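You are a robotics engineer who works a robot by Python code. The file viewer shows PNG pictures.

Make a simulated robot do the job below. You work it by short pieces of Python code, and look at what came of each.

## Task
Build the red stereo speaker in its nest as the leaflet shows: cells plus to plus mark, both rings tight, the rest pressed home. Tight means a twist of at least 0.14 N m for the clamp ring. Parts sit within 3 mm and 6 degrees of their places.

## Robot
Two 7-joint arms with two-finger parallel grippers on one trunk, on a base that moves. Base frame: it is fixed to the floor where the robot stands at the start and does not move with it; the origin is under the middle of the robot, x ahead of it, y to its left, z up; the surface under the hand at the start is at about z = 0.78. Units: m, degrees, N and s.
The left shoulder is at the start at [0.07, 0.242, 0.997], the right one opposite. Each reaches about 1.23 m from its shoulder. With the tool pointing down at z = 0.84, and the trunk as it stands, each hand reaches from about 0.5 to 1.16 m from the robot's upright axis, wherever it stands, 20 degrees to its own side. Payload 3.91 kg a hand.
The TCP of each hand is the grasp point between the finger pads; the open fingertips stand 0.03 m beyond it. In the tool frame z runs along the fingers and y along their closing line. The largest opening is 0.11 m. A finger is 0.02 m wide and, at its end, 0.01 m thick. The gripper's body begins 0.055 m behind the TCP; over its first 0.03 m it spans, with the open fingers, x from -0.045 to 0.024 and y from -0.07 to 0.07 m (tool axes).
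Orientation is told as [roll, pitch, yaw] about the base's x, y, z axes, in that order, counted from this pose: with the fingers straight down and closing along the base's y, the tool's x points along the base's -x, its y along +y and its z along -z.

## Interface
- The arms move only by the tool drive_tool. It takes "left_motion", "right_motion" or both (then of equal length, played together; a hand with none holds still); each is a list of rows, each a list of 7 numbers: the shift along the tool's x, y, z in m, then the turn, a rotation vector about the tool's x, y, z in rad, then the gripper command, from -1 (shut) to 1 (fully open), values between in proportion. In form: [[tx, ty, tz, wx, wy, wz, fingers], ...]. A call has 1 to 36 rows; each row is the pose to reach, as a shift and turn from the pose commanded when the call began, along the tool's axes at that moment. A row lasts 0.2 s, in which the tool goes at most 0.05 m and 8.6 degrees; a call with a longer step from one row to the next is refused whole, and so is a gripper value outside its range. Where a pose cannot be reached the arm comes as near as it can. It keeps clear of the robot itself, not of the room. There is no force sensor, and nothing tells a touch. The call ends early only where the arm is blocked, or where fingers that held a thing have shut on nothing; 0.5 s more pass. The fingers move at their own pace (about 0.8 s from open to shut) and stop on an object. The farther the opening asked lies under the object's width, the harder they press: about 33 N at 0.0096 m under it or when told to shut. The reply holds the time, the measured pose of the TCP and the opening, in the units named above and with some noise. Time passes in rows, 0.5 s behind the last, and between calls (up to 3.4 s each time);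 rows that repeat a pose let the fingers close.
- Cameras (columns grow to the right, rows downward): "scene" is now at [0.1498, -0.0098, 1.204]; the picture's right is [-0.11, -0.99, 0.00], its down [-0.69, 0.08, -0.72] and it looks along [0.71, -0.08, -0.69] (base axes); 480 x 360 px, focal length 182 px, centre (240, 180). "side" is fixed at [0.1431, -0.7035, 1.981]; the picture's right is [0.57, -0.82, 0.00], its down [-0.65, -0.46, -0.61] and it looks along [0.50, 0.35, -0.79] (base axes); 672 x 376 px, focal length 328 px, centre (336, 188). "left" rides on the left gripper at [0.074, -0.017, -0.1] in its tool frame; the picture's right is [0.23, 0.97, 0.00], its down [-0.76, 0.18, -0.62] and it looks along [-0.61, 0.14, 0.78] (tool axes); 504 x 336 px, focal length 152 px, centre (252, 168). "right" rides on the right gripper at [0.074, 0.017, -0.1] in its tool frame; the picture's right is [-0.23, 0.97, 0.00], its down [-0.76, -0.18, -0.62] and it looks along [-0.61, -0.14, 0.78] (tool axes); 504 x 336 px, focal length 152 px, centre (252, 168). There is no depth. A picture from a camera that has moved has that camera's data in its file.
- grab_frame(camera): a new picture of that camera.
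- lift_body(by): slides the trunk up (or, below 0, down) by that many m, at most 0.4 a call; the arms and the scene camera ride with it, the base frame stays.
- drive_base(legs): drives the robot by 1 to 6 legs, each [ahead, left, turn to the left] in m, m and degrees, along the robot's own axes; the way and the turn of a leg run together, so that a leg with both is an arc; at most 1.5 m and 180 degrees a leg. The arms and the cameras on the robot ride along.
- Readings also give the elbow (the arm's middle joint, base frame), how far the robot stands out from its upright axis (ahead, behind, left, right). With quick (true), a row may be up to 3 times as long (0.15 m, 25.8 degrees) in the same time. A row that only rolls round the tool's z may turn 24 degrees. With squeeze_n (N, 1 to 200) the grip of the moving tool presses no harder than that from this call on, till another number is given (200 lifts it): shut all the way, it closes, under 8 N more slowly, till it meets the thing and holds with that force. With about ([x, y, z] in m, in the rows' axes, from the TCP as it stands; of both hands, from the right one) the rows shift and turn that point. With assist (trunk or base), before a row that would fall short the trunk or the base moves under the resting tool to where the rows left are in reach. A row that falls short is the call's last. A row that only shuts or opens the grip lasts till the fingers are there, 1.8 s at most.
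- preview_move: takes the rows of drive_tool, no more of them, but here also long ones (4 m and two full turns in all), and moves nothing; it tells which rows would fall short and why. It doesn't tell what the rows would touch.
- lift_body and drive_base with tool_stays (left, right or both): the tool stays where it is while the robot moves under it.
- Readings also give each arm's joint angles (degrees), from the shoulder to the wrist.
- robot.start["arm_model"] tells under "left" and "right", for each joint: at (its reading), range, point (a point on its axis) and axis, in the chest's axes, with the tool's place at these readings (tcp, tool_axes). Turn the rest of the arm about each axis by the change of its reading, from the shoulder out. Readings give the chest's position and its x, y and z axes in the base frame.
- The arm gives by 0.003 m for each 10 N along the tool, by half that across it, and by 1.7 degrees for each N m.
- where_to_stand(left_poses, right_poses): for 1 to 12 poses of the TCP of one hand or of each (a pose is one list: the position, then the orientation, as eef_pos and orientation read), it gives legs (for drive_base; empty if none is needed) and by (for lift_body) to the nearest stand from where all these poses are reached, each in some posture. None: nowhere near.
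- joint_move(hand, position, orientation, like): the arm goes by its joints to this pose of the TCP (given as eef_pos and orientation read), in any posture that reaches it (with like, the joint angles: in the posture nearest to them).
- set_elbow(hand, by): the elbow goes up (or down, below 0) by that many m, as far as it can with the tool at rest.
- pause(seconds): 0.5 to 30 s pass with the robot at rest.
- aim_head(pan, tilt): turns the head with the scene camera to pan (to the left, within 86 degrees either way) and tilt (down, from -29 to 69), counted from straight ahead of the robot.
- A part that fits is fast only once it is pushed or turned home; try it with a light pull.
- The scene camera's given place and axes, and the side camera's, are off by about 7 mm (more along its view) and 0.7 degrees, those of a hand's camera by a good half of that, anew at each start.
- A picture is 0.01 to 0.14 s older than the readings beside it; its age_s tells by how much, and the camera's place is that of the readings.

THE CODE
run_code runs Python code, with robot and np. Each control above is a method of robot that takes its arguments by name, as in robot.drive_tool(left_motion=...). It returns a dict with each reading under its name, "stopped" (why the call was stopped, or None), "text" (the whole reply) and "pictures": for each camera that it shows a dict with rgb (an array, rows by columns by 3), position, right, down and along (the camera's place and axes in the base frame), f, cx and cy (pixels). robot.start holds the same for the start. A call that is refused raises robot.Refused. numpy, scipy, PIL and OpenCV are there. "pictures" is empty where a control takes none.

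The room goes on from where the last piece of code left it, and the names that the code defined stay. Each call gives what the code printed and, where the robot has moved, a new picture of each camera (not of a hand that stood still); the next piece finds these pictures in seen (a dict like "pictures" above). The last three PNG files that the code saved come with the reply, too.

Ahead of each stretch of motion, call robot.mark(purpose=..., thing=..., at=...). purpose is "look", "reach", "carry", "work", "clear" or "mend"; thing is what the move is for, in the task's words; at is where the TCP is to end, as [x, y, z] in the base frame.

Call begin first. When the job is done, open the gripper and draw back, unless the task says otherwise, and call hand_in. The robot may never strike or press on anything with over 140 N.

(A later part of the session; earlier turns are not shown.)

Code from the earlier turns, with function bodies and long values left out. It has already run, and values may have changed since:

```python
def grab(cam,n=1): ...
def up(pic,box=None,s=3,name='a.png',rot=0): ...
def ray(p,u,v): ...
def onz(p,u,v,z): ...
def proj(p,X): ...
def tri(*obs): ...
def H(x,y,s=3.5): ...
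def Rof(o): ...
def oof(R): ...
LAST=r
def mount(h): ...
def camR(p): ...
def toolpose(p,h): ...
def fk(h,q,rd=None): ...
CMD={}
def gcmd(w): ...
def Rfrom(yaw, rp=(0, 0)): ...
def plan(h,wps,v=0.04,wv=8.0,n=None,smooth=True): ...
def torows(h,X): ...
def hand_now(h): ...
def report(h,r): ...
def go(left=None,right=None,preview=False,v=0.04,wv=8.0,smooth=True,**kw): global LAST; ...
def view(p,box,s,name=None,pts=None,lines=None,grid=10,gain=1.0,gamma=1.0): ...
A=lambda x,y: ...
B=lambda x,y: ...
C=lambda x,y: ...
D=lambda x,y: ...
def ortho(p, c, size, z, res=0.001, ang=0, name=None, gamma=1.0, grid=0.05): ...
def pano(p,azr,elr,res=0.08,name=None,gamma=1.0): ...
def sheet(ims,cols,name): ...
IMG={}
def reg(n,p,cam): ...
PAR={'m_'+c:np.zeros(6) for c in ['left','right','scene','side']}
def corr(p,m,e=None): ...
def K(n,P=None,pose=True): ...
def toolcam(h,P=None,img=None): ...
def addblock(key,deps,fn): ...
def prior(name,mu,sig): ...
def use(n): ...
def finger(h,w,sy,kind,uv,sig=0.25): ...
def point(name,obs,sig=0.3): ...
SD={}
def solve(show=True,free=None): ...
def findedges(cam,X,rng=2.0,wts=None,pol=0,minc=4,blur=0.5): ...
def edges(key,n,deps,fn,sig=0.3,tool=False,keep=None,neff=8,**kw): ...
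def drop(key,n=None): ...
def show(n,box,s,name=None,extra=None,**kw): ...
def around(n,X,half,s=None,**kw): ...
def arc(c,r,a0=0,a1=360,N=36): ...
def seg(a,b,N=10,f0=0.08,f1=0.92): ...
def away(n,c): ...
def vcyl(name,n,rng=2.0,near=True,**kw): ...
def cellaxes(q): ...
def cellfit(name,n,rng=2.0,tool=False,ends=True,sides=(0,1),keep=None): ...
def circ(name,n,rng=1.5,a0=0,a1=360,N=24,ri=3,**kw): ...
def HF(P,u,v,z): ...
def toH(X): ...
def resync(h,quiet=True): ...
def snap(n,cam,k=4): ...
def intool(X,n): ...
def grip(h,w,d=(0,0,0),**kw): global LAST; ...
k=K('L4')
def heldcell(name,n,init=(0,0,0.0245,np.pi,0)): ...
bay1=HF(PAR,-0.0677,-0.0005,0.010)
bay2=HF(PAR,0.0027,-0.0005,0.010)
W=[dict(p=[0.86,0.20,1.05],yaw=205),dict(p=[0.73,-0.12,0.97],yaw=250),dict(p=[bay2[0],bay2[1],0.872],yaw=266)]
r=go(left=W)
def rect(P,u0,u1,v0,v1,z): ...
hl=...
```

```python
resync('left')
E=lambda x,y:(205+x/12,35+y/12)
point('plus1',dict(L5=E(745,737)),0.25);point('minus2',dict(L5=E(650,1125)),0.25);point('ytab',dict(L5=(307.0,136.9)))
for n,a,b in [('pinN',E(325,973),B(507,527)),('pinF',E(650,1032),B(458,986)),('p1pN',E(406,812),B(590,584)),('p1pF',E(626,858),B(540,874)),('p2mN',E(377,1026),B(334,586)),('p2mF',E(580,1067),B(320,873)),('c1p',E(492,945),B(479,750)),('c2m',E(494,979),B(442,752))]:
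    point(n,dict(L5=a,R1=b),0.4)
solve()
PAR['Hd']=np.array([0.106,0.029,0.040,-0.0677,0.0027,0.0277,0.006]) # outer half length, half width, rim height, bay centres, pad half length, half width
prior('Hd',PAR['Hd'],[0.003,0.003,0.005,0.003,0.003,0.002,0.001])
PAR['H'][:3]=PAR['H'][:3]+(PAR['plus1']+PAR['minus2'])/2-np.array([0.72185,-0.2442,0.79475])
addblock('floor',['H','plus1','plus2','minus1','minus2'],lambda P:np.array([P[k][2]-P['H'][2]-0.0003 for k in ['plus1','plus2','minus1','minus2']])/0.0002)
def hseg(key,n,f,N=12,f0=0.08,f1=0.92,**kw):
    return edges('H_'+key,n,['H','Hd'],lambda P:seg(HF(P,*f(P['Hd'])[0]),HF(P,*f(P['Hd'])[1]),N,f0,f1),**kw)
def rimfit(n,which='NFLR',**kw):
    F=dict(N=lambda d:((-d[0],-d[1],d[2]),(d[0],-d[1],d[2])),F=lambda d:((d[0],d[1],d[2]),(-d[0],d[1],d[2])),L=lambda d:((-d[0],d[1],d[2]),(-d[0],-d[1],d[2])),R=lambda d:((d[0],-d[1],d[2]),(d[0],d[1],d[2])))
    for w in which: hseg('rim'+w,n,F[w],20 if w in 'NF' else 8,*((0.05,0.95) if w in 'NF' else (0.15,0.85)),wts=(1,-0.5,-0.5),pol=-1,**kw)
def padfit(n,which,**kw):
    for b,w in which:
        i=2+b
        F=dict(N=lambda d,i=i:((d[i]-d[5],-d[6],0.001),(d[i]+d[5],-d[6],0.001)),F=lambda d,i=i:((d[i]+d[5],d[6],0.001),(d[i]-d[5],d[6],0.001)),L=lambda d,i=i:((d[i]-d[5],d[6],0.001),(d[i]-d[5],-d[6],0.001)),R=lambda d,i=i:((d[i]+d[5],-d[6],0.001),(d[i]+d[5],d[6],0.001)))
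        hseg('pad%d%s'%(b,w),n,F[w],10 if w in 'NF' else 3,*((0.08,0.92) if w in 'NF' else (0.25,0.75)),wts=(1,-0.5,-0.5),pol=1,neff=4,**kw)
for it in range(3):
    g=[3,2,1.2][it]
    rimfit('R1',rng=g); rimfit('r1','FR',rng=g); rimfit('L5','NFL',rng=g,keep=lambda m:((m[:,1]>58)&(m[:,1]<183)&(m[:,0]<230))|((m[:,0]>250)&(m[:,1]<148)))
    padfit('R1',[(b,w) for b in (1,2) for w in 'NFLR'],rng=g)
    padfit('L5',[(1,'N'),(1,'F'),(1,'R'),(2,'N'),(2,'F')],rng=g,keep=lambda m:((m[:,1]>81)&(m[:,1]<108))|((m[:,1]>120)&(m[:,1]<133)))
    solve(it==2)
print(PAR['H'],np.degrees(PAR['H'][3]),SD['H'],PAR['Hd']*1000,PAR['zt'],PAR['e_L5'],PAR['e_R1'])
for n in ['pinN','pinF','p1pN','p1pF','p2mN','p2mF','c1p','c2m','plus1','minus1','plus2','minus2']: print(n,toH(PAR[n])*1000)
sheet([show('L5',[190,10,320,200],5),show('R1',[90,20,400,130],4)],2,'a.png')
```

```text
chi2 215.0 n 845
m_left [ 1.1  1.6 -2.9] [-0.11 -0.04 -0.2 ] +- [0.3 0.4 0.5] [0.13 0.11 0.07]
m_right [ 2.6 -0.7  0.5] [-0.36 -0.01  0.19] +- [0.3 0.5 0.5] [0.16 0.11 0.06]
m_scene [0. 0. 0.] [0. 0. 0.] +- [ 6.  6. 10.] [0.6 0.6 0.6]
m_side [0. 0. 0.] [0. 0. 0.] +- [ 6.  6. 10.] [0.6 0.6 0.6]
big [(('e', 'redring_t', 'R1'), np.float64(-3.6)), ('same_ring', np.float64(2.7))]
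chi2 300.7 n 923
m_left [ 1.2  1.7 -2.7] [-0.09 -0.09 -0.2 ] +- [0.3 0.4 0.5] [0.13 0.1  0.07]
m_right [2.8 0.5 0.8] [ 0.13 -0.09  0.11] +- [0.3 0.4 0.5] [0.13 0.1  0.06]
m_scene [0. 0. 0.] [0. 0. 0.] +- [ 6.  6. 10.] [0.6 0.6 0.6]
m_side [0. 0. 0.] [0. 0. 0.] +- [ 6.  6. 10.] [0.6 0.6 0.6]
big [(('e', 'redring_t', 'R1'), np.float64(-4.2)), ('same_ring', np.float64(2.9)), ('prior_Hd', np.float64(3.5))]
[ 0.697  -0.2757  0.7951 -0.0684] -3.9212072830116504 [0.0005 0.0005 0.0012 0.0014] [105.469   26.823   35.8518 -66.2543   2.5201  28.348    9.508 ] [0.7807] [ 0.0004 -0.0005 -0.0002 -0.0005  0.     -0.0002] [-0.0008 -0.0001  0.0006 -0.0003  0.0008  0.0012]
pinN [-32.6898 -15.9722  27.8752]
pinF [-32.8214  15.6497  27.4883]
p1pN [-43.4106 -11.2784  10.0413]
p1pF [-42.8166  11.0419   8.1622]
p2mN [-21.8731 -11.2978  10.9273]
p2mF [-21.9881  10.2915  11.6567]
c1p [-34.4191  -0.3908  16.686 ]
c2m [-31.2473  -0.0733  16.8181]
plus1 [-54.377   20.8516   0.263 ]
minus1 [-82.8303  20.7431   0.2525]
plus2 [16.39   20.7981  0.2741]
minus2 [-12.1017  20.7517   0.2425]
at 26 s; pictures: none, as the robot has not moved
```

```python
drop('H_'); solve(False)
def hseg(key,n,f,N=12,f0=0.08,f1=0.92,**kw):
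    kw['pol']=-kw['pol']
    return edges('H_'+key,n,['H','Hd'],lambda P:seg(HF(P,*f(P['Hd'])[0]),HF(P,*f(P['Hd'])[1]),N,f0,f1),**kw)
PAR['Hd']=np.array([0.106,0.029,0.040,-0.0677,0.0027,0.0277,0.006])
for it in range(3):
    g=[3,2,1.2][it]
    rimfit('R1',rng=g); rimfit('r1','FR',rng=g); rimfit('L5','NFL',rng=g,keep=lambda m:((m[:,1]>58)&(m[:,1]<183)&(m[:,0]<230))|((m[:,0]>250)&(m[:,1]<148)))
    padfit('R1',[(b,w) for b in (1,2) for w in 'NFLR'],rng=g)
    padfit('L5',[(1,'N'),(1,'F'),(1,'R'),(2,'N'),(2,'F')],rng=g,keep=lambda m:((m[:,1]>81)&(m[:,1]<108))|((m[:,1]>120)&(m[:,1]<133)))
    solve(it==2)
print(PAR['H'],np.degrees(PAR['H'][3]),SD['H'],PAR['Hd']*1000,PAR['zt'],PAR['e_L5'],PAR['e_R1'])
for n in ['pinN','pinF','p1pN','p1pF','p2mN','p2mF','c1p','c2m','plus1','minus1','plus2','minus2']: print(n,toH(PAR[n])*1000)
show('L5',[190,10,320,200],6,'a.png');show('R1',[90,20,400,130],6,'b.png')
```

```text
chi2 272.6 n 1029
m_left [ 1.   1.4 -2.9] [-0.19  0.   -0.26] +- [0.3 0.4 0.5] [0.13 0.09 0.07]
m_right [ 2.5 -0.6  0.4] [-0.31 -0.01  0.21] +- [0.3 0.4 0.5] [0.12 0.09 0.06]
m_scene [0. 0. 0.] [0. 0. 0.] +- [ 6.  6. 10.] [0.6 0.6 0.6]
m_side [0. 0. 0.] [0. 0. 0.] +- [ 6.  6. 10.] [0.6 0.6 0.6]
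big [(('e', 'redring_t', 'R1'), np.float64(-3.6)), ('same_ring', np.float64(2.8))]
[ 0.698  -0.2756  0.7954 -0.0695] -3.9846224091049174 [0.0005 0.0005 0.001  0.0014] [107.2473  29.8363  37.2183 -68.1665   2.3975  27.5209   5.7736] [0.7806] [ 0.0015 -0.0002  0.     -0.0006 -0.0003  0.0013] [ 0.0001 -0.0001  0.0005 -0.0002  0.0002  0.0002]
pinN [-32.5896 -15.9748  27.231 ]
pinF [-32.7906  15.7794  26.6767]
p1pN [-43.3623 -11.1702   9.4414]
p1pF [-42.827   11.2226   7.468 ]
p2mN [-21.7982 -11.1805  10.4189]
p2mF [-21.9374  10.4703  10.9703]
c1p [-34.371   -0.2898  16.0303]
c2m [-31.193    0.0314  16.1524]
plus1 [-54.3965  20.7514   0.2675]
minus1 [-82.6235  20.5436   0.321 ]
plus2 [16.3938 20.6289  0.3151]
minus2 [-12.1238  20.6819   0.2609]
at 26 s; pictures: a.png, b.png
```

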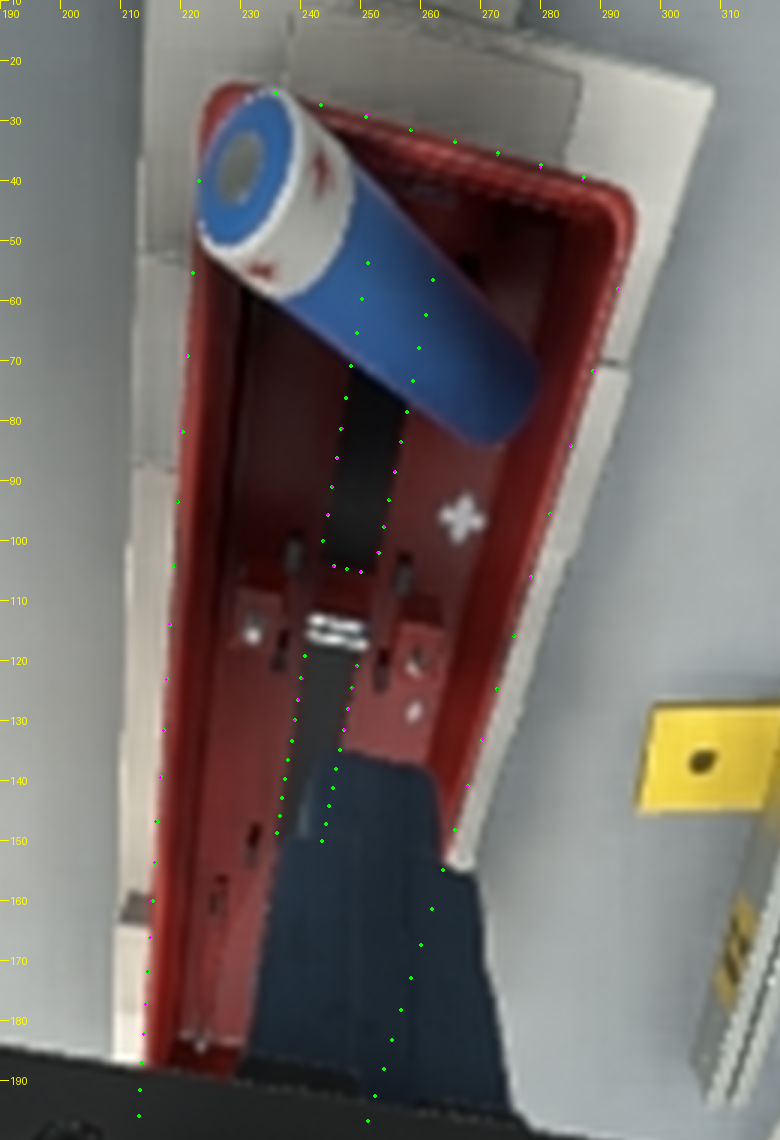

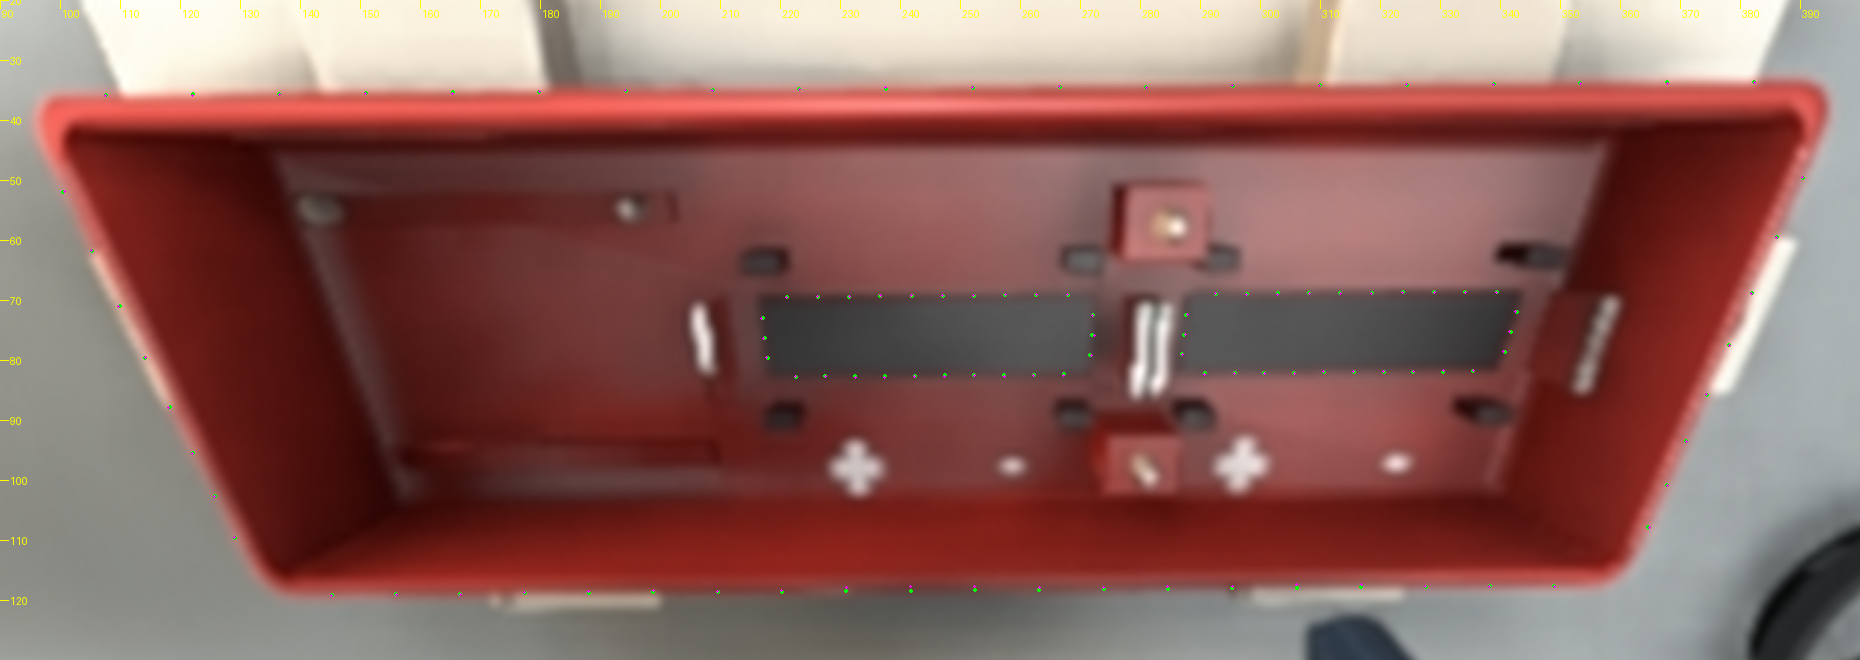

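```python
snap('s5','scene');snap('sd5','side')
a=onz(K('L5'),230.5,38,0.842); b=onz(K('L5'),272,76,0.802); print(toH(a)*1000,toH(b)*1000,np.linalg.norm(a-b))
d=a-b
PAR['cellF']=np.r_[(a+b)/2,np.arctan2(d[1],d[0]),d[2]/np.linalg.norm(d[:2])]
def capfit(name,n,rng=1.5,tool=False):
    def fn(P):
        q=P[name];a=cellaxes(q);w=np.cross(a,[0,0,1]);w/=np.linalg.norm(w);v=np.cross(w,a);th=np.radians(np.linspace(-70,70,9));r_=P['celld'][0]-0.0002
        X=q[:3]+a*P['celld'][1]/2+r_*(np.cos(th)[:,None]*v+np.sin(th)[:,None]*w);return np.stack([X,X+1e-3*(-np.sin(th)[:,None]*v+np.cos(th)[:,None]*w)],1)
    edges(name+'_cap',n,[name,'celld'],fn,rng=rng,wts=(-1,0,1),neff=3,sig=0.6,tool=tool)
for it in range(4):
    cellfit('cellF','L5',[3,2,1.5,1][it]); drop('cellF_p'); capfit('cellF','L5',2)
    solve(False,free=['cellF'])
q=PAR['cellF'];ax=cellaxes(q);print(q,SD['cellF'],'heading',np.degrees(q[3]),'elev',np.degrees(np.arctan(q[4])))
for s in [-0.0325,0,0.0325]: print(toH(q[:3]+s*ax)*1000)
ln=[np.array([q[:3]-0.0325*ax,q[:3]+0.0325*ax])]
sheet([show('L5',[210,15,300,105],9),view(IMG['s5'],(185,165,245,225),13.5)],2,'a.png')
```

```text
[-98.9135 -23.1126  46.5988] [-77.05    20.0422   6.5988] 0.06277216495047395
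[ 0.7025 -0.1874  0.8309  2.6011  0.9591] [0.0001 0.0001 0.0012 0.005  0.0162] heading 149.0311356139709 elev 43.803912137975054
[-77.595   19.2212  13.0351]
[-88.2379  -1.6809  35.5314]
[-98.8808 -22.583   58.0277]
at 26 s; pictures: a.png
```

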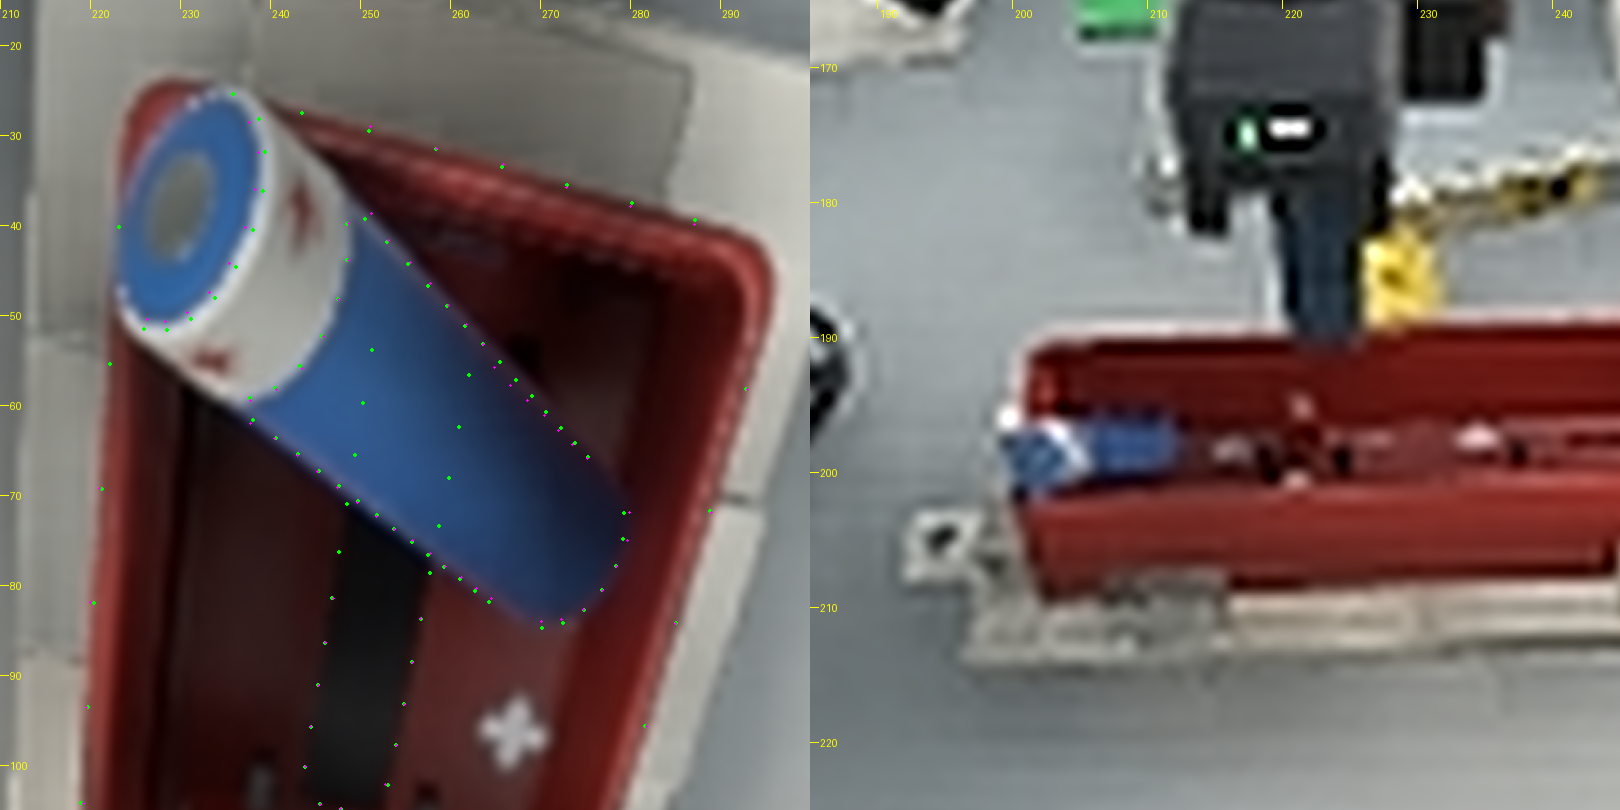

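```python
addblock('cellF_floor',['cellF','H'],lambda P:np.array([(P['cellF'][2]-0.0325*cellaxes(P['cellF'])[2]-0.009*np.sqrt(1-cellaxes(P['cellF'])[2]**2)-P['H'][2])/0.0007]))
solve(False,free=['cellF'])
def endgrasp():
    q=PAR['cellF'];ax=cellaxes(q);hd=q[3];el_=np.arctan(q[4]);hv=np.array([np.cos(hd),np.sin(hd),0]);nv=np.array([0,0,1])*np.cos(el_)-hv*np.sin(el_)
    al=np.radians(15);zt=-np.sin(al)*ax-np.cos(al)*nv;e=np.cos(al)*ax-np.sin(al)*nv
    T=q[:3]-0.0052*nv; Bc=T-0.01*e; s=(PAR['H'][2]+0.0402-Bc[2])/ax[2]; T=T+s*ax
    th=np.degrees(el_-al); print('s',s,'theta',th,'heading',np.degrees(hd),'centre',toH(q[:3])*1000)
    return T-0.03*zt,zt,np.degrees(hd),np.array([np.sin(hd),-np.cos(hd)])*th
tg,zt_,yw,rp=endgrasp(); print(tg,zt_,yw,rp)
robot.mark(purpose='mend',thing='fallen cell',at=tg.tolist())
r=robot.set_elbow(hand='left',by=0.16); print(r['text'])
resync('left')
W=[dict(p=tg-0.06*zt_+[0,-0.02,0],yaw=200,rp=rp*0.5,w=0.02),dict(p=tg-0.045*zt_,yaw=yw,rp=rp,w=0.031)]
X=go(left=W,preview=True)
```

```text
s 0.025695139459273014 theta 27.539013142610624 heading 149.18097000454313 centre [-87.9096  -1.353   31.2827]
[ 0.6954 -0.1834  0.8668] [-0.3971  0.2369 -0.8867] 149.18097000454313 [14.109  23.6502]
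time_s: 27.2
left_eef_pos: [0.7062, -0.2545, 0.8881]
left_orientation: [0.0, 0.3, -96.0]
left_width: 0.0001
left_joint angles: [105.0, 28.3, -110.7, 120.0, -85.4, 72.0, 172.6]
left_elbow: [0.6495, 0.2218, 1.2362]
right_eef_pos: [0.8396, -0.8803, 0.9509]
right_orientation: [-0.1, 0.0, -44.9]
right_width: 0.0399
right_joint angles: [79.0, 74.2, -73.1, 93.4, -92.9, 96.1, -116.6]
right_elbow: [0.3477, -0.9968, 1.096]
trunk travel left (down, up): [-0.566, 0.374]
robot x, y, heading: [0.1014, -0.2478, -0.2]
stands out: [0.798, 0.27, 0.551, 0.837]
chest position: [0.1084, -0.2493, 1.1193]
chest axes: [[1.0, -0.0005, -0.0086], [0.0005, 1.0, 0.004], [0.0086, -0.004, 1.0]]
head pan, tilt: [-6.5, 43.4]
17 rows: every row is in reach
at 27 s; pictures: scene, side
```

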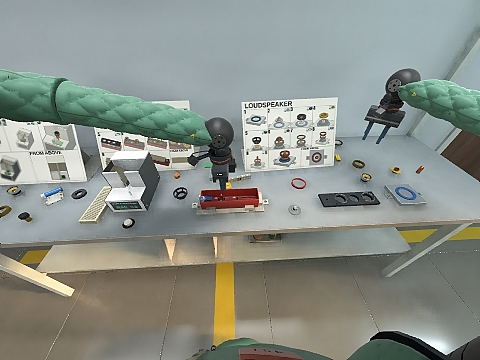

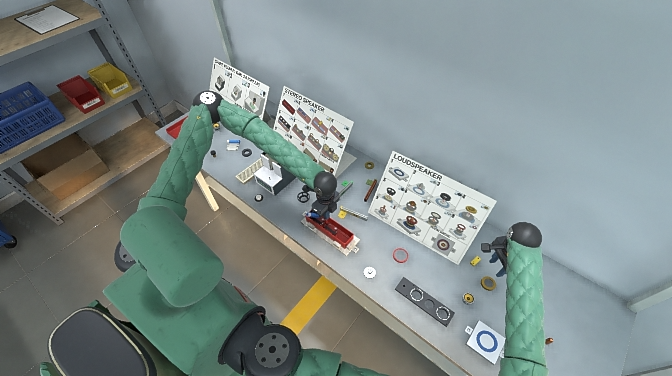

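```python
r=go(left=W)
snap('L6','left',6)
q=PAR['cellF'];ax=cellaxes(q)
def hlines():
    d=PAR['Hd'];return [rect(PAR,d[3]-d[5],d[3]+d[5],-d[6],d[6],0.001),rect(PAR,d[4]-d[5],d[4]+d[5],-d[6],d[6],0.001),(rect(PAR,-d[0],d[0],-d[1],d[1],d[2]),1)]
show('L6',[170,0,450,200],6,'a.png',extra=hlines()+[(np.array([q[:3]-0.0325*ax,q[:3]+0.0325*ax]),2)])
```

```text
left tcp [ 0.7134 -0.1943  0.907 ] err mm [ 0.2 -0.3  0.2] read err [-0.6 -0.1  0.8] rot err [-0.04  0.03  0.3 ] yaw 149.2 w 0.0311 
   q [97.3, 30.4, -103.0, 110.5, -67.3, 97.3, 48.0] elbow [0.6519, 0.2395, 1.1739] t 30.8
at 31 s; pictures: scene, left, side, a.png
```

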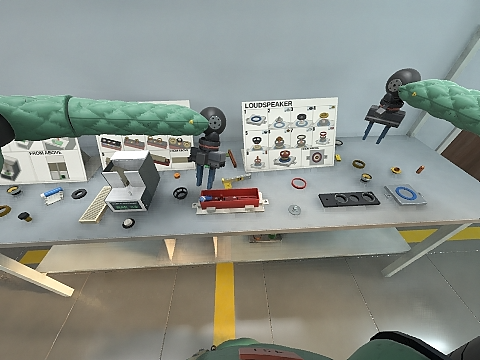

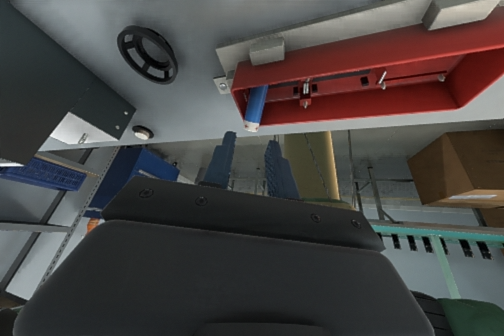

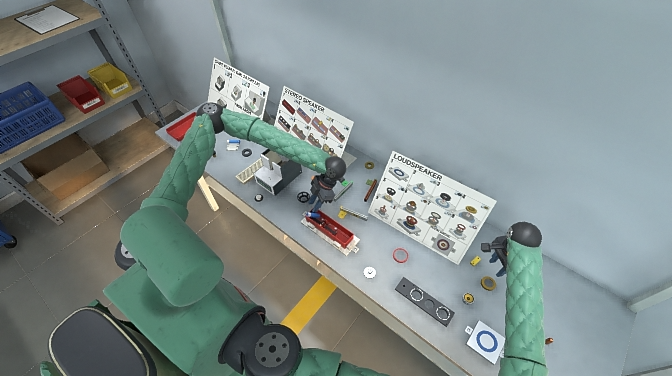

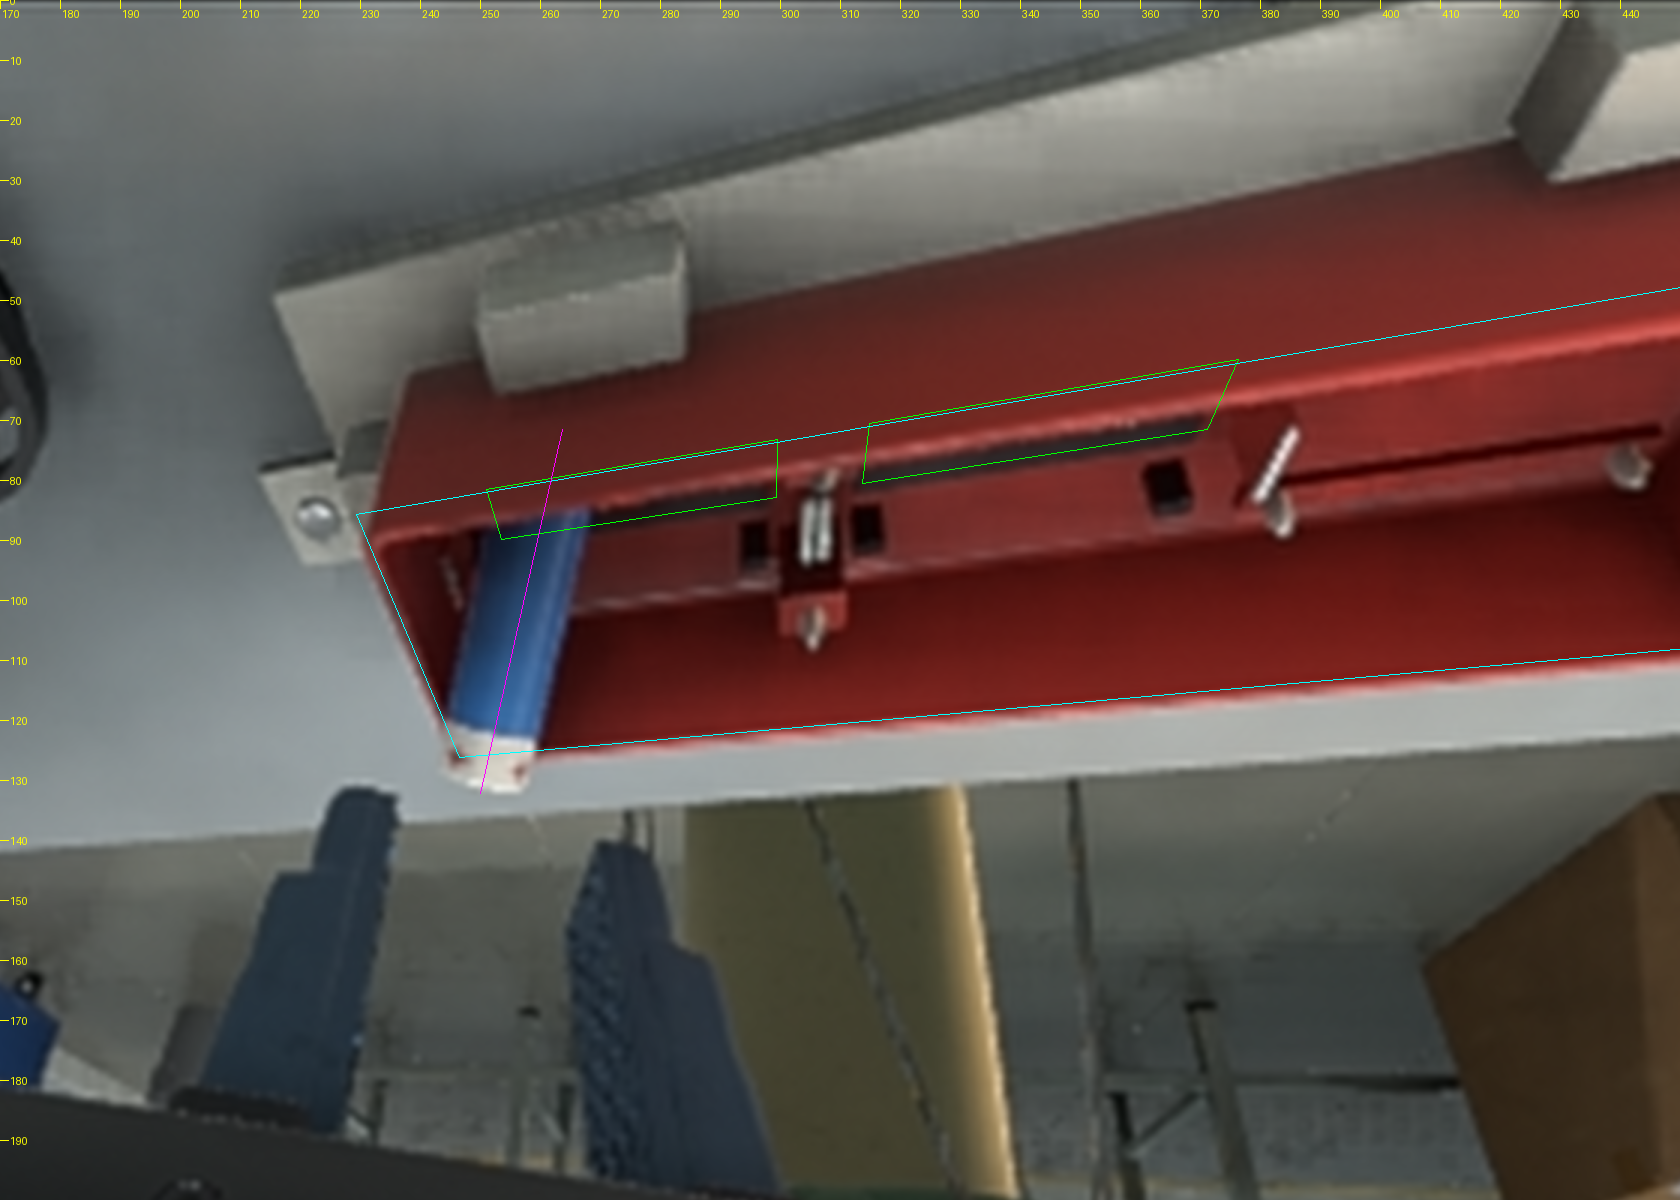

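```python
G=lambda x,y:(170+x/6,y/6)
point('pinN',dict(L6=G(812,644)),0.4);point('pinF',dict(L6=G(821,488)),0.6);point('c1p',dict(L6=G(808,530)),0.5);point('c2m',dict(L6=G(824,528)),0.5)
point('c2p',dict(L6=G(1276,464),R1=A(1287,732)),0.4)
point('bpin1',dict(L6=G(1284,526),R1=A(1148,493)),0.4);point('bpin2',dict(L6=G(1634,478),R1=A(572,494)),0.5)
for it in range(3):
    padfit('L6',[(1,'N'),(2,'N')],rng=1.5,keep=lambda m:m[:,0]>270)
    cellfit('cellF','L6',[2,1.5,1][it],keep=lambda m:m[:,1]>89)
    solve(it==2)
print(PAR['H'],PAR['Hd']*1000,PAR['zt'],PAR['e_L5'],PAR['e_L6'],PAR['celld'])
for n in ['pinN','pinF','c1p','c2m','c2p','bpin1','bpin2']: print(n,toH(PAR[n])*1000)
def onv(n,uv,v):
    o,d=ray(K(n),*uv);a=toH(o);b=toH(o+d)-a;return a+b*(v-a[1])/b[1]
print('rim',onv('L6',G(1000,441),0.0283)*1000,onv('L6',G(1000,721),-0.029)*1000)
tg,zt_,yw,rp=endgrasp(); print(tg,zt_,yw,rp)
show('L6',[220,60,330,145],12,'a.png')
```

```text
chi2 387.5 n 1134
m_left [ 1.   1.6 -3.4] [-0.19  0.01 -0.27] +- [0.3 0.4 0.5] [0.12 0.09 0.06]
m_right [ 2.6 -0.4 -0. ] [-0.31 -0.03  0.21] +- [0.3 0.4 0.5] [0.12 0.09 0.06]
m_scene [0. 0. 0.] [0. 0. 0.] +- [ 6.  6. 10.] [0.6 0.6 0.6]
m_side [0. 0. 0.] [0. 0. 0.] +- [ 6.  6. 10.] [0.6 0.6 0.6]
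big [(('e', 'redring_t', 'R1'), np.float64(-3.6)), ('same_ring', np.float64(2.9)), (('e', 'cellF_s1', 'L5'), np.float64(3.3))]
[ 0.6978 -0.2753  0.7967 -0.0699] [106.7212  29.681   36.9718 -67.8531   2.3412  27.3722   5.7533] [0.781] [ 0.0014 -0.0006 -0.0004 -0.0009 -0.0002  0.0008] [ 0.0003 -0.0009  0.     -0.     -0.0005  0.0008] [0.0088 0.0638 0.0105]
pinN [-32.6638 -15.9084  27.4871]
pinF [-32.8428  15.6222  26.7989]
c1p [-34.2444  -0.2975  15.9934]
c2m [-31.2149  -0.02    16.3868]
c2p [36.9243 -1.6807 14.6228]
bpin1 [ 45.8348 -17.859   10.3246]
bpin2 [ 92.9903 -17.956    9.3247]
rim [-11.8086  28.3     40.0595] [  0.3083 -29.      38.7021]
s 0.03236621608201016 theta 26.47743904606651 heading 149.20531267737707 centre [-87.2358  -1.1871  27.1174]
[ 0.6905 -0.1809  0.8682] [-0.383   0.2283 -0.8951] 149.20531267737707 [13.5555 22.7443]
at 31 s; pictures: a.png
```

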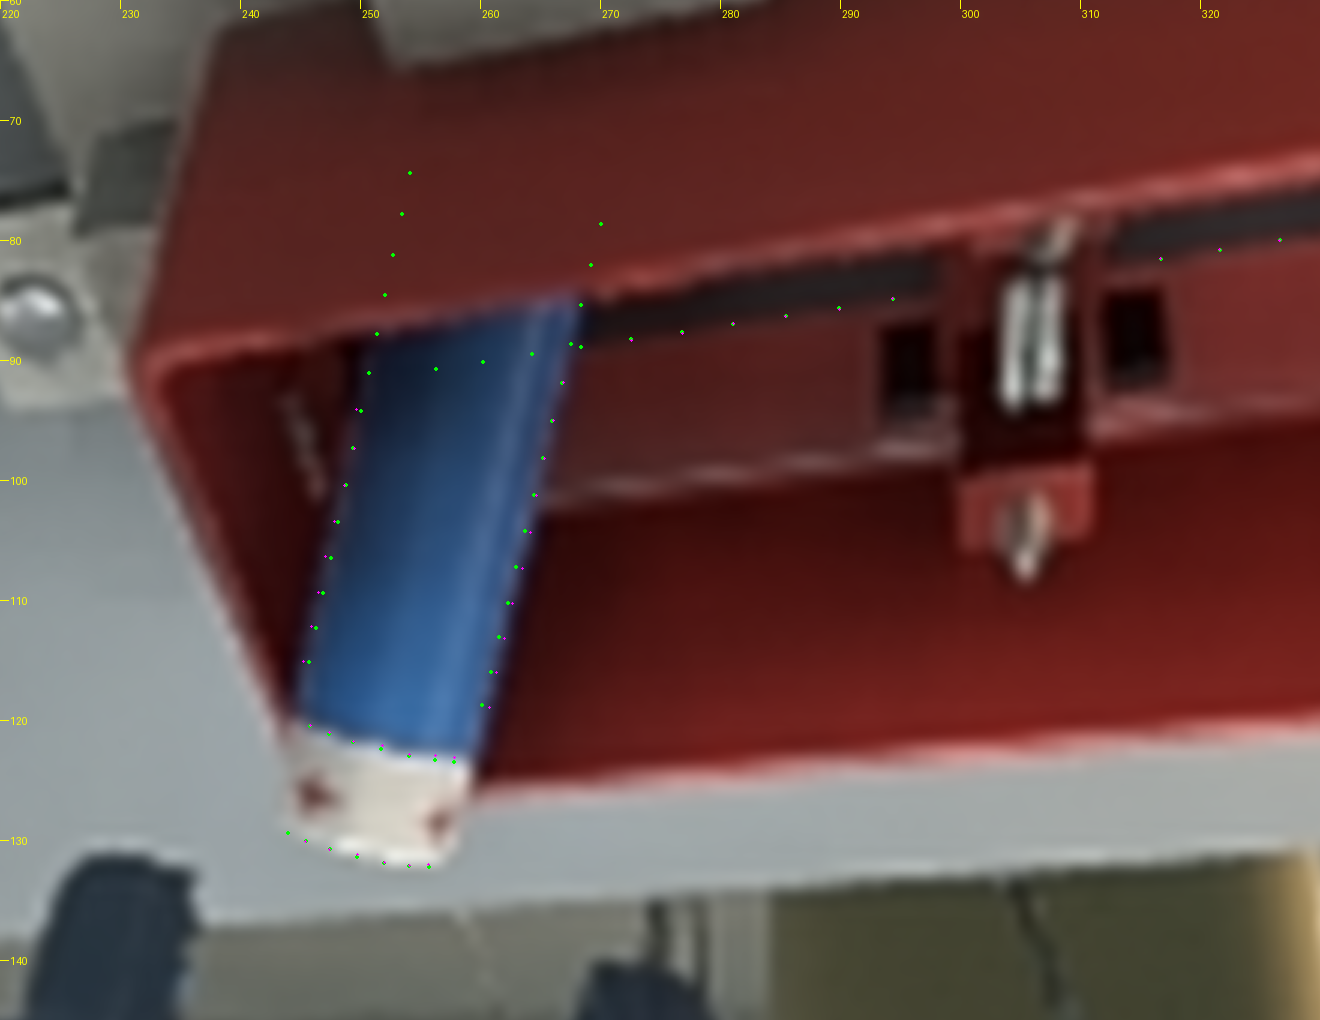

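```python
def tipwp(T,yaw,lean=0,**kw):
    # fingertip centre T; lean: top of the tool toward the camera side (deg)
    hd=np.radians(yaw);rp=np.array([np.sin(hd),-np.cos(hd)])*lean;R=Rfrom(yaw,rp)
    return dict(p=np.array(T)-0.03*R[:,2],yaw=yaw,rp=rp,**kw)
q=PAR['cellF'];ax=cellaxes(q);Pm=q[:3]-0.032*ax; eo=PAR['e_L6'][:3]
def cage(yaw,**kw):
    hd=np.radians(yaw);T=Pm+0.042*np.array([np.cos(hd),np.sin(hd),0]);T[2]=PAR['H'][2]+0.0412+0.0014
    return tipwp(T-eo,yaw,8,**kw)
c0=cage(149.2,w=0.029,v=0.012)
robot.mark(purpose='mend',thing='fallen cell',at=c0['p'].tolist())
c1=dict(c0);c1['p']=c0['p']+[0.003,-0.002,0.025];c1['v']=0.03
r=go(left=[c1,c0])
snap('L7','left',4)
show('L7',[200,70,330,200],9,'a.png',extra=[(np.array([q[:3]-0.0325*ax,q[:3]+0.0325*ax]),2),(rect(PAR,-0.1052,0.1052,-0.0282,0.0282,0.0393),1)])
```

```text
left tcp [ 0.6912 -0.1818  0.8676] err mm [ 0.7 -1.5 -1.4] read err [ 0.9  0.1 -1.1] rot err [-0.15  0.21  0.15] yaw 149.2 w 0.0282 
   q [95.6, 36.9, -103.6, 121.8, -85.4, 83.4, 53.0] elbow [0.623, 0.2906, 1.1567] t 32.6
at 33 s; pictures: scene, left, side, a.png
```

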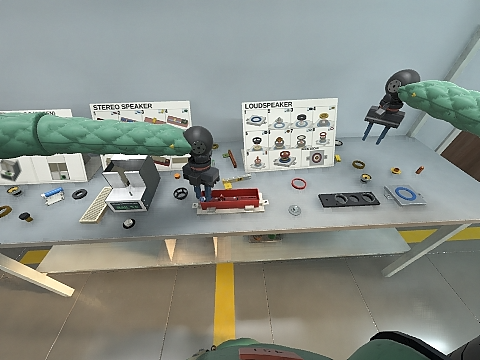

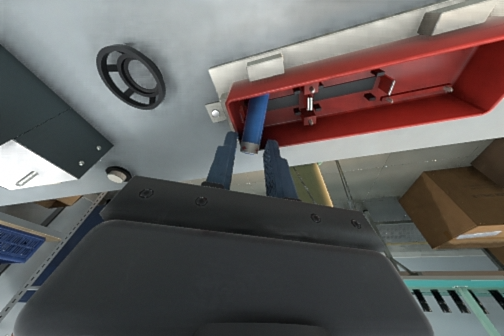

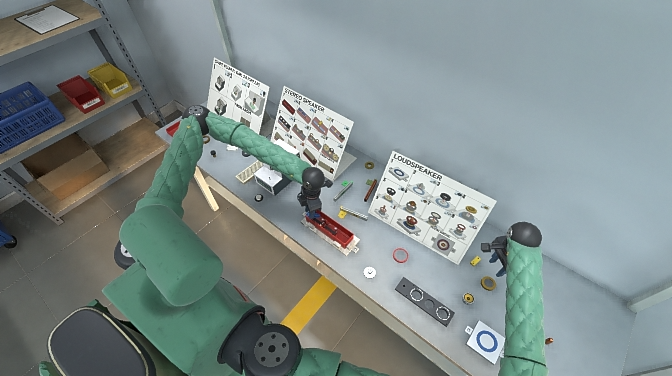

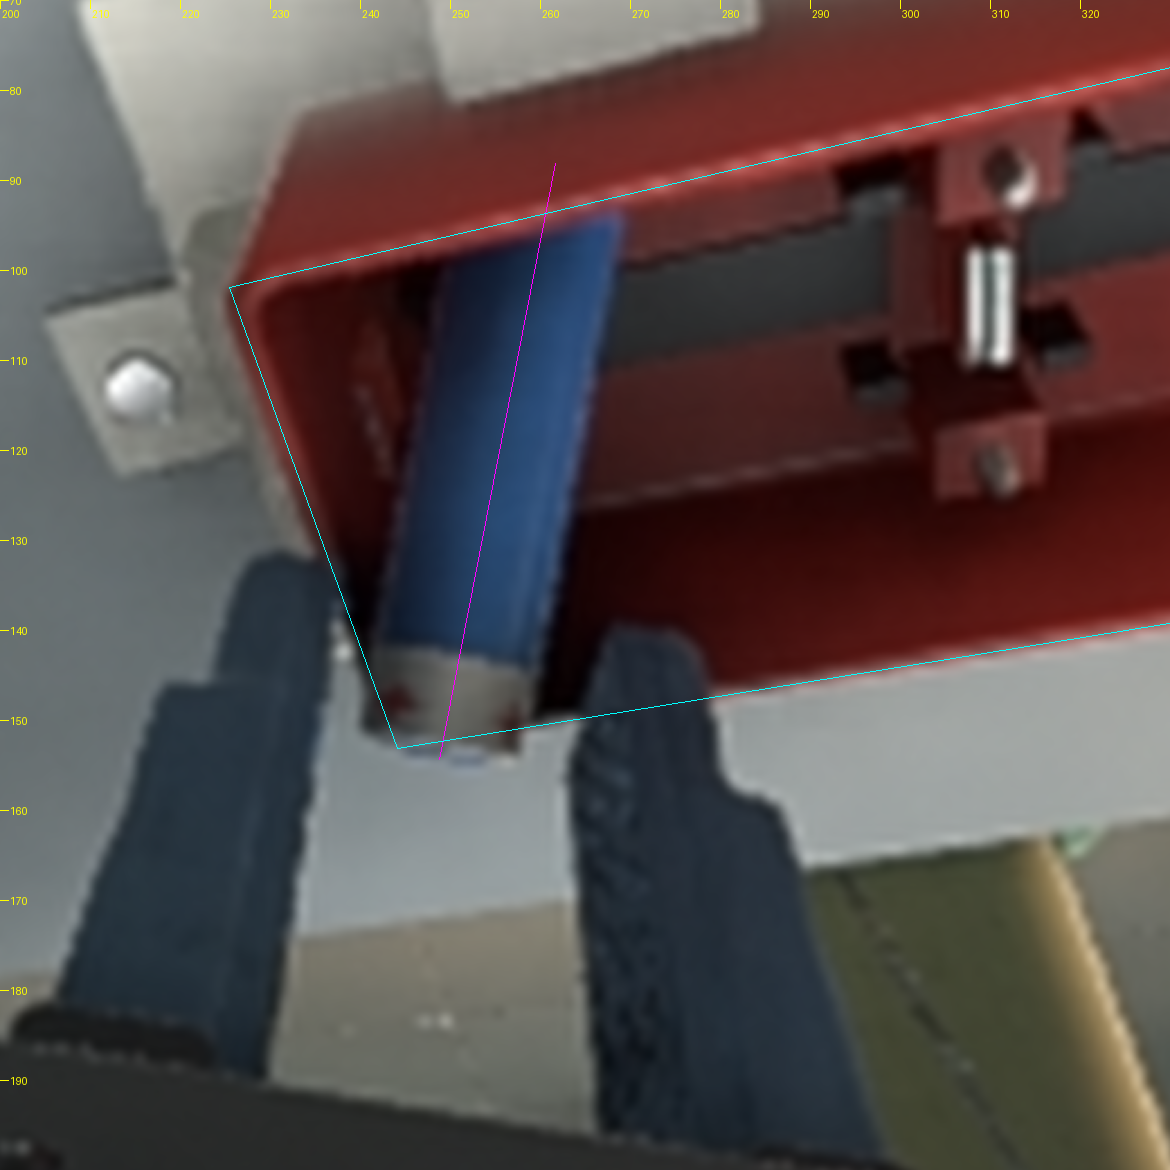

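```python
W=[cage(149.2,w=0.0215,t=2)]+[cage(y,wv=4) for y in (160,172,185)]
for w in W: w['p']=w['p']+[0,0.0005,0.0008]
robot.mark(purpose='mend',thing='fallen cell',at=W[-1]['p'].tolist())
r=go(left=W)
snap('L8','left',4)
show('L8',[180,50,340,200],8,'a.png',extra=hlines()[:2]+[(rect(PAR,-0.1052,0.1052,-0.0282,0.0282,0.0393),1)])
```

```text
left tcp [ 0.6846 -0.2032  0.8682] err mm [-0.8 -0.8 -1.6] read err [ 0.2  0.7 -2. ] rot err [ 0.23 -0.21  0.02] yaw 185.0 w 0.021 
   q [95.2, 36.3, -103.0, 121.9, -84.2, 79.4, 88.8] elbow [0.6242, 0.2884, 1.1559] t 35.7
at 36 s; pictures: scene, left, side, a.png
```

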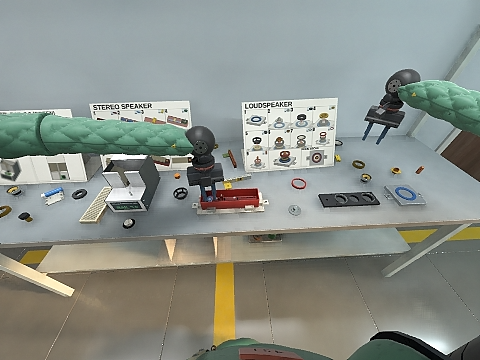

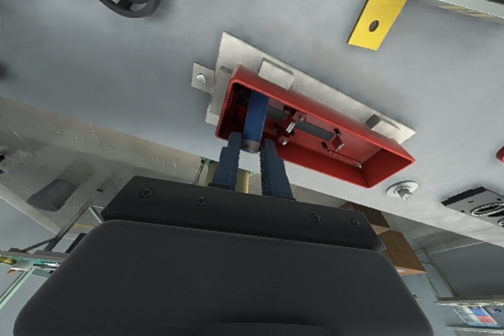

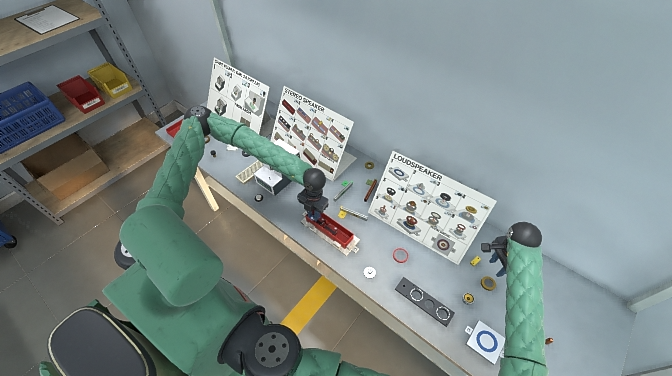

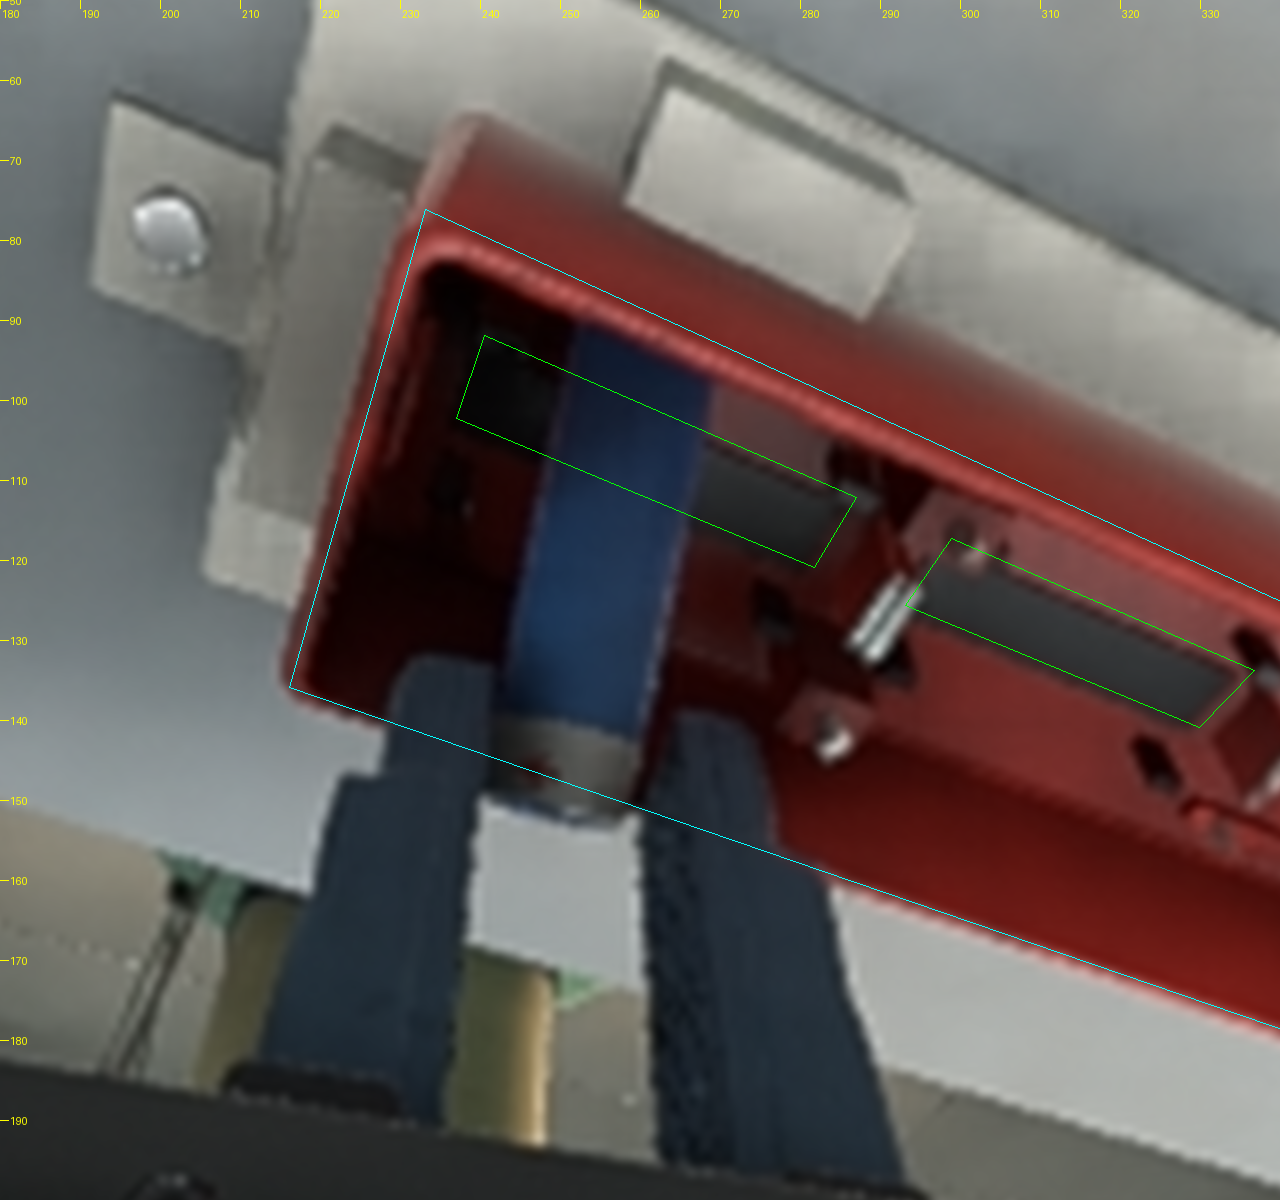

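```python
hd=np.radians(184);e_=np.radians(43)
PAR['cellG']=np.r_[Pm+0.032*np.array([np.cos(hd)*np.cos(e_),np.sin(hd)*np.cos(e_),np.sin(e_)]),hd,np.tan(e_)]
addblock('cellG_floor',['cellG','H'],lambda P:np.array([(P['cellG'][2]-0.032*cellaxes(P['cellG'])[2]-0.009*np.sqrt(1-cellaxes(P['cellG'])[2]**2)-P['H'][2])/0.0007,(toH(P['cellG'][:3]-0.032*cellaxes(P['cellG']))[1]-0.0202)/0.0007]))
point('pinN',dict(L8=(180+832/8,50+748/8),L7=(200+1003/9,70+485/9)),0.5);point('pinF',dict(L8=(180+973/8,50+555/8),L7=(200+1019/9,70+193/9)),0.5)
point('c1p',dict(L8=(180+879/8,50+615/8),L7=(200+976/9,70+305/9)),0.5);point('c2m',dict(L8=(180+895/8,50+623/8),L7=(200+1003/9,70+305/9)),0.5)
for it in range(3):
    padfit('L8',[(1,'N'),(2,'N'),(2,'F'),(1,'F')],rng=1.5,keep=lambda m:((m[:,0]>270)&(m[:,0]<281))|(m[:,0]>306))
    rimfit('L8','NL',rng=1.5,keep=lambda m:(m[:,0]>288)|((m[:,0]<229)&(m[:,1]<132)))
    cellfit('cellG','L8',[2,1.5,1][it],keep=lambda m:m[:,1]>100)
    solve(it==2)
q=PAR['cellG'];ax=cellaxes(q);print('heading',np.degrees(q[3]),'elev',np.degrees(np.arctan(q[4])),PAR['e_L8'],PAR['H'])
for s in [-0.032,0,0.032]: print(toH(q[:3]+s*ax)*1000)
def fingerpts(w):
    P_=[]
    for sy in(-1,1):
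        for z in np.arange(0.03,-0.056,-0.001):
            th=0.0102 if z>0 else 0.0148
            for x in np.linspace(-0.01,0.01,(11 if abs(z-0.03)<1e-6 else 2)):
                for y in (0,th): P_.append([x,sy*(w/2+y),z])
    return np.array(P_)
def wallclear(s,off=0):
    X=fingerpts(s[6])@Rfrom(s[3],s[4:6]).T+s[:3]+off; h=np.array([toH(x) for x in X])
    lat=np.minimum(0.0266-abs(h[:,1]),0.1036-abs(h[:,0])); up_=h[:,2]-0.0395
    d=np.where((lat>0)&(up_>0),np.hypot(lat,up_),np.maximum(lat,up_)); i=d.argmin()
    return round(d[i]*1000,1),np.round(h[i]*1000,1),round(h[:,2].min()*1000,1)
eo=PAR['e_L8'][:3]+toolpose(IMG['L8'],'left')[0]-CMD['left']['p'];print(eo)
hd=q[3];el_=np.arctan(q[4]);nv=np.array([0,0,1])*np.cos(el_)-np.array([np.cos(hd),np.sin(hd),0])*np.sin(el_);yw=np.degrees(hd)
W=[tipwp(q[:3]+0.0195*ax+0.002*nv-eo,yw,24,w=0.0245,wv=5),tipwp(q[:3]+0.010*ax-0.002*nv-eo,yw,36,wv=5),tipwp(q[:3]+0.003*ax-0.007*nv-eo,yw,39,v=0.005)]
for s in plan('left',W): print(wallclear(s,eo))
X=go(left=W,preview=True)
s=X[-1];print('camera',Rfrom(s[3],s[4:6])@mount('left')[0]+s[:3])
```

```text
chi2 435.2 n 1224
m_left [ 1.   1.7 -3.5] [-0.15  0.02 -0.27] +- [0.3 0.4 0.5] [0.12 0.09 0.06]
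m_right [ 2.6 -0.2 -0.1] [-0.24 -0.03  0.2 ] +- [0.3 0.4 0.5] [0.11 0.09 0.06]
m_scene [0. 0. 0.] [0. 0. 0.] +- [ 6.  6. 10.] [0.6 0.6 0.6]
m_side [0. 0. 0.] [0. 0. 0.] +- [ 6.  6. 10.] [0.6 0.6 0.6]
big [(('e', 'redring_t', 'R1'), np.float64(-3.7)), ('same_ring', np.float64(3.0)), (('e', 'cellF_s1', 'L5'), np.float64(3.2))]
heading 184.05689369585426 elev 43.53666249253017 [ 0.0009 -0.0002 -0.0002  0.0002 -0.0005  0.0007] [ 0.6975 -0.2752  0.7964 -0.0698]
[-77.2775  21.2922   6.0209]
[-74.0264  -1.6767  28.0631]
[-70.7752 -24.6456  50.1053]
[ 0.0002 -0.001  -0.0018]
(np.float64(3.0), array([-91. , -25.7,  42.4]), np.float64(40.4))
(np.float64(3.9), array([-91.9, -25.7,  43.3]), np.float64(40.0))
(np.float64(5.3), array([-93. , -25.1,  44.6]), np.float64(39.4))
(np.float64(7.0), array([-93.5, -24.6,  46.2]), np.float64(38.9))
(np.float64(6.1), array([-93.6, -23.9,  45. ]), np.float64(34.9))
(np.float64(5.0), array([-93.9, -21.7,  40.2]), np.float64(28.6))
(np.float64(5.6), array([-98.1,   8.1,  40.2]), np.float64(23.6))
(np.float64(3.8), array([-103.5,   13.9,   43.3]), np.float64(20.0))
(np.float64(2.6), array([-103.6,   14. ,   42.1]), np.float64(18.8))
9 rows: every row is in reach
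Traceback (most recent call last):
  File "code35", line 32, in <module>
    s=X[-1];print('camera',Rfrom(s[3],s[4:6])@mount('left')[0]+s[:3])
      ~^^^^
KeyError: -1
at 36 s; pictures: scene, side
```

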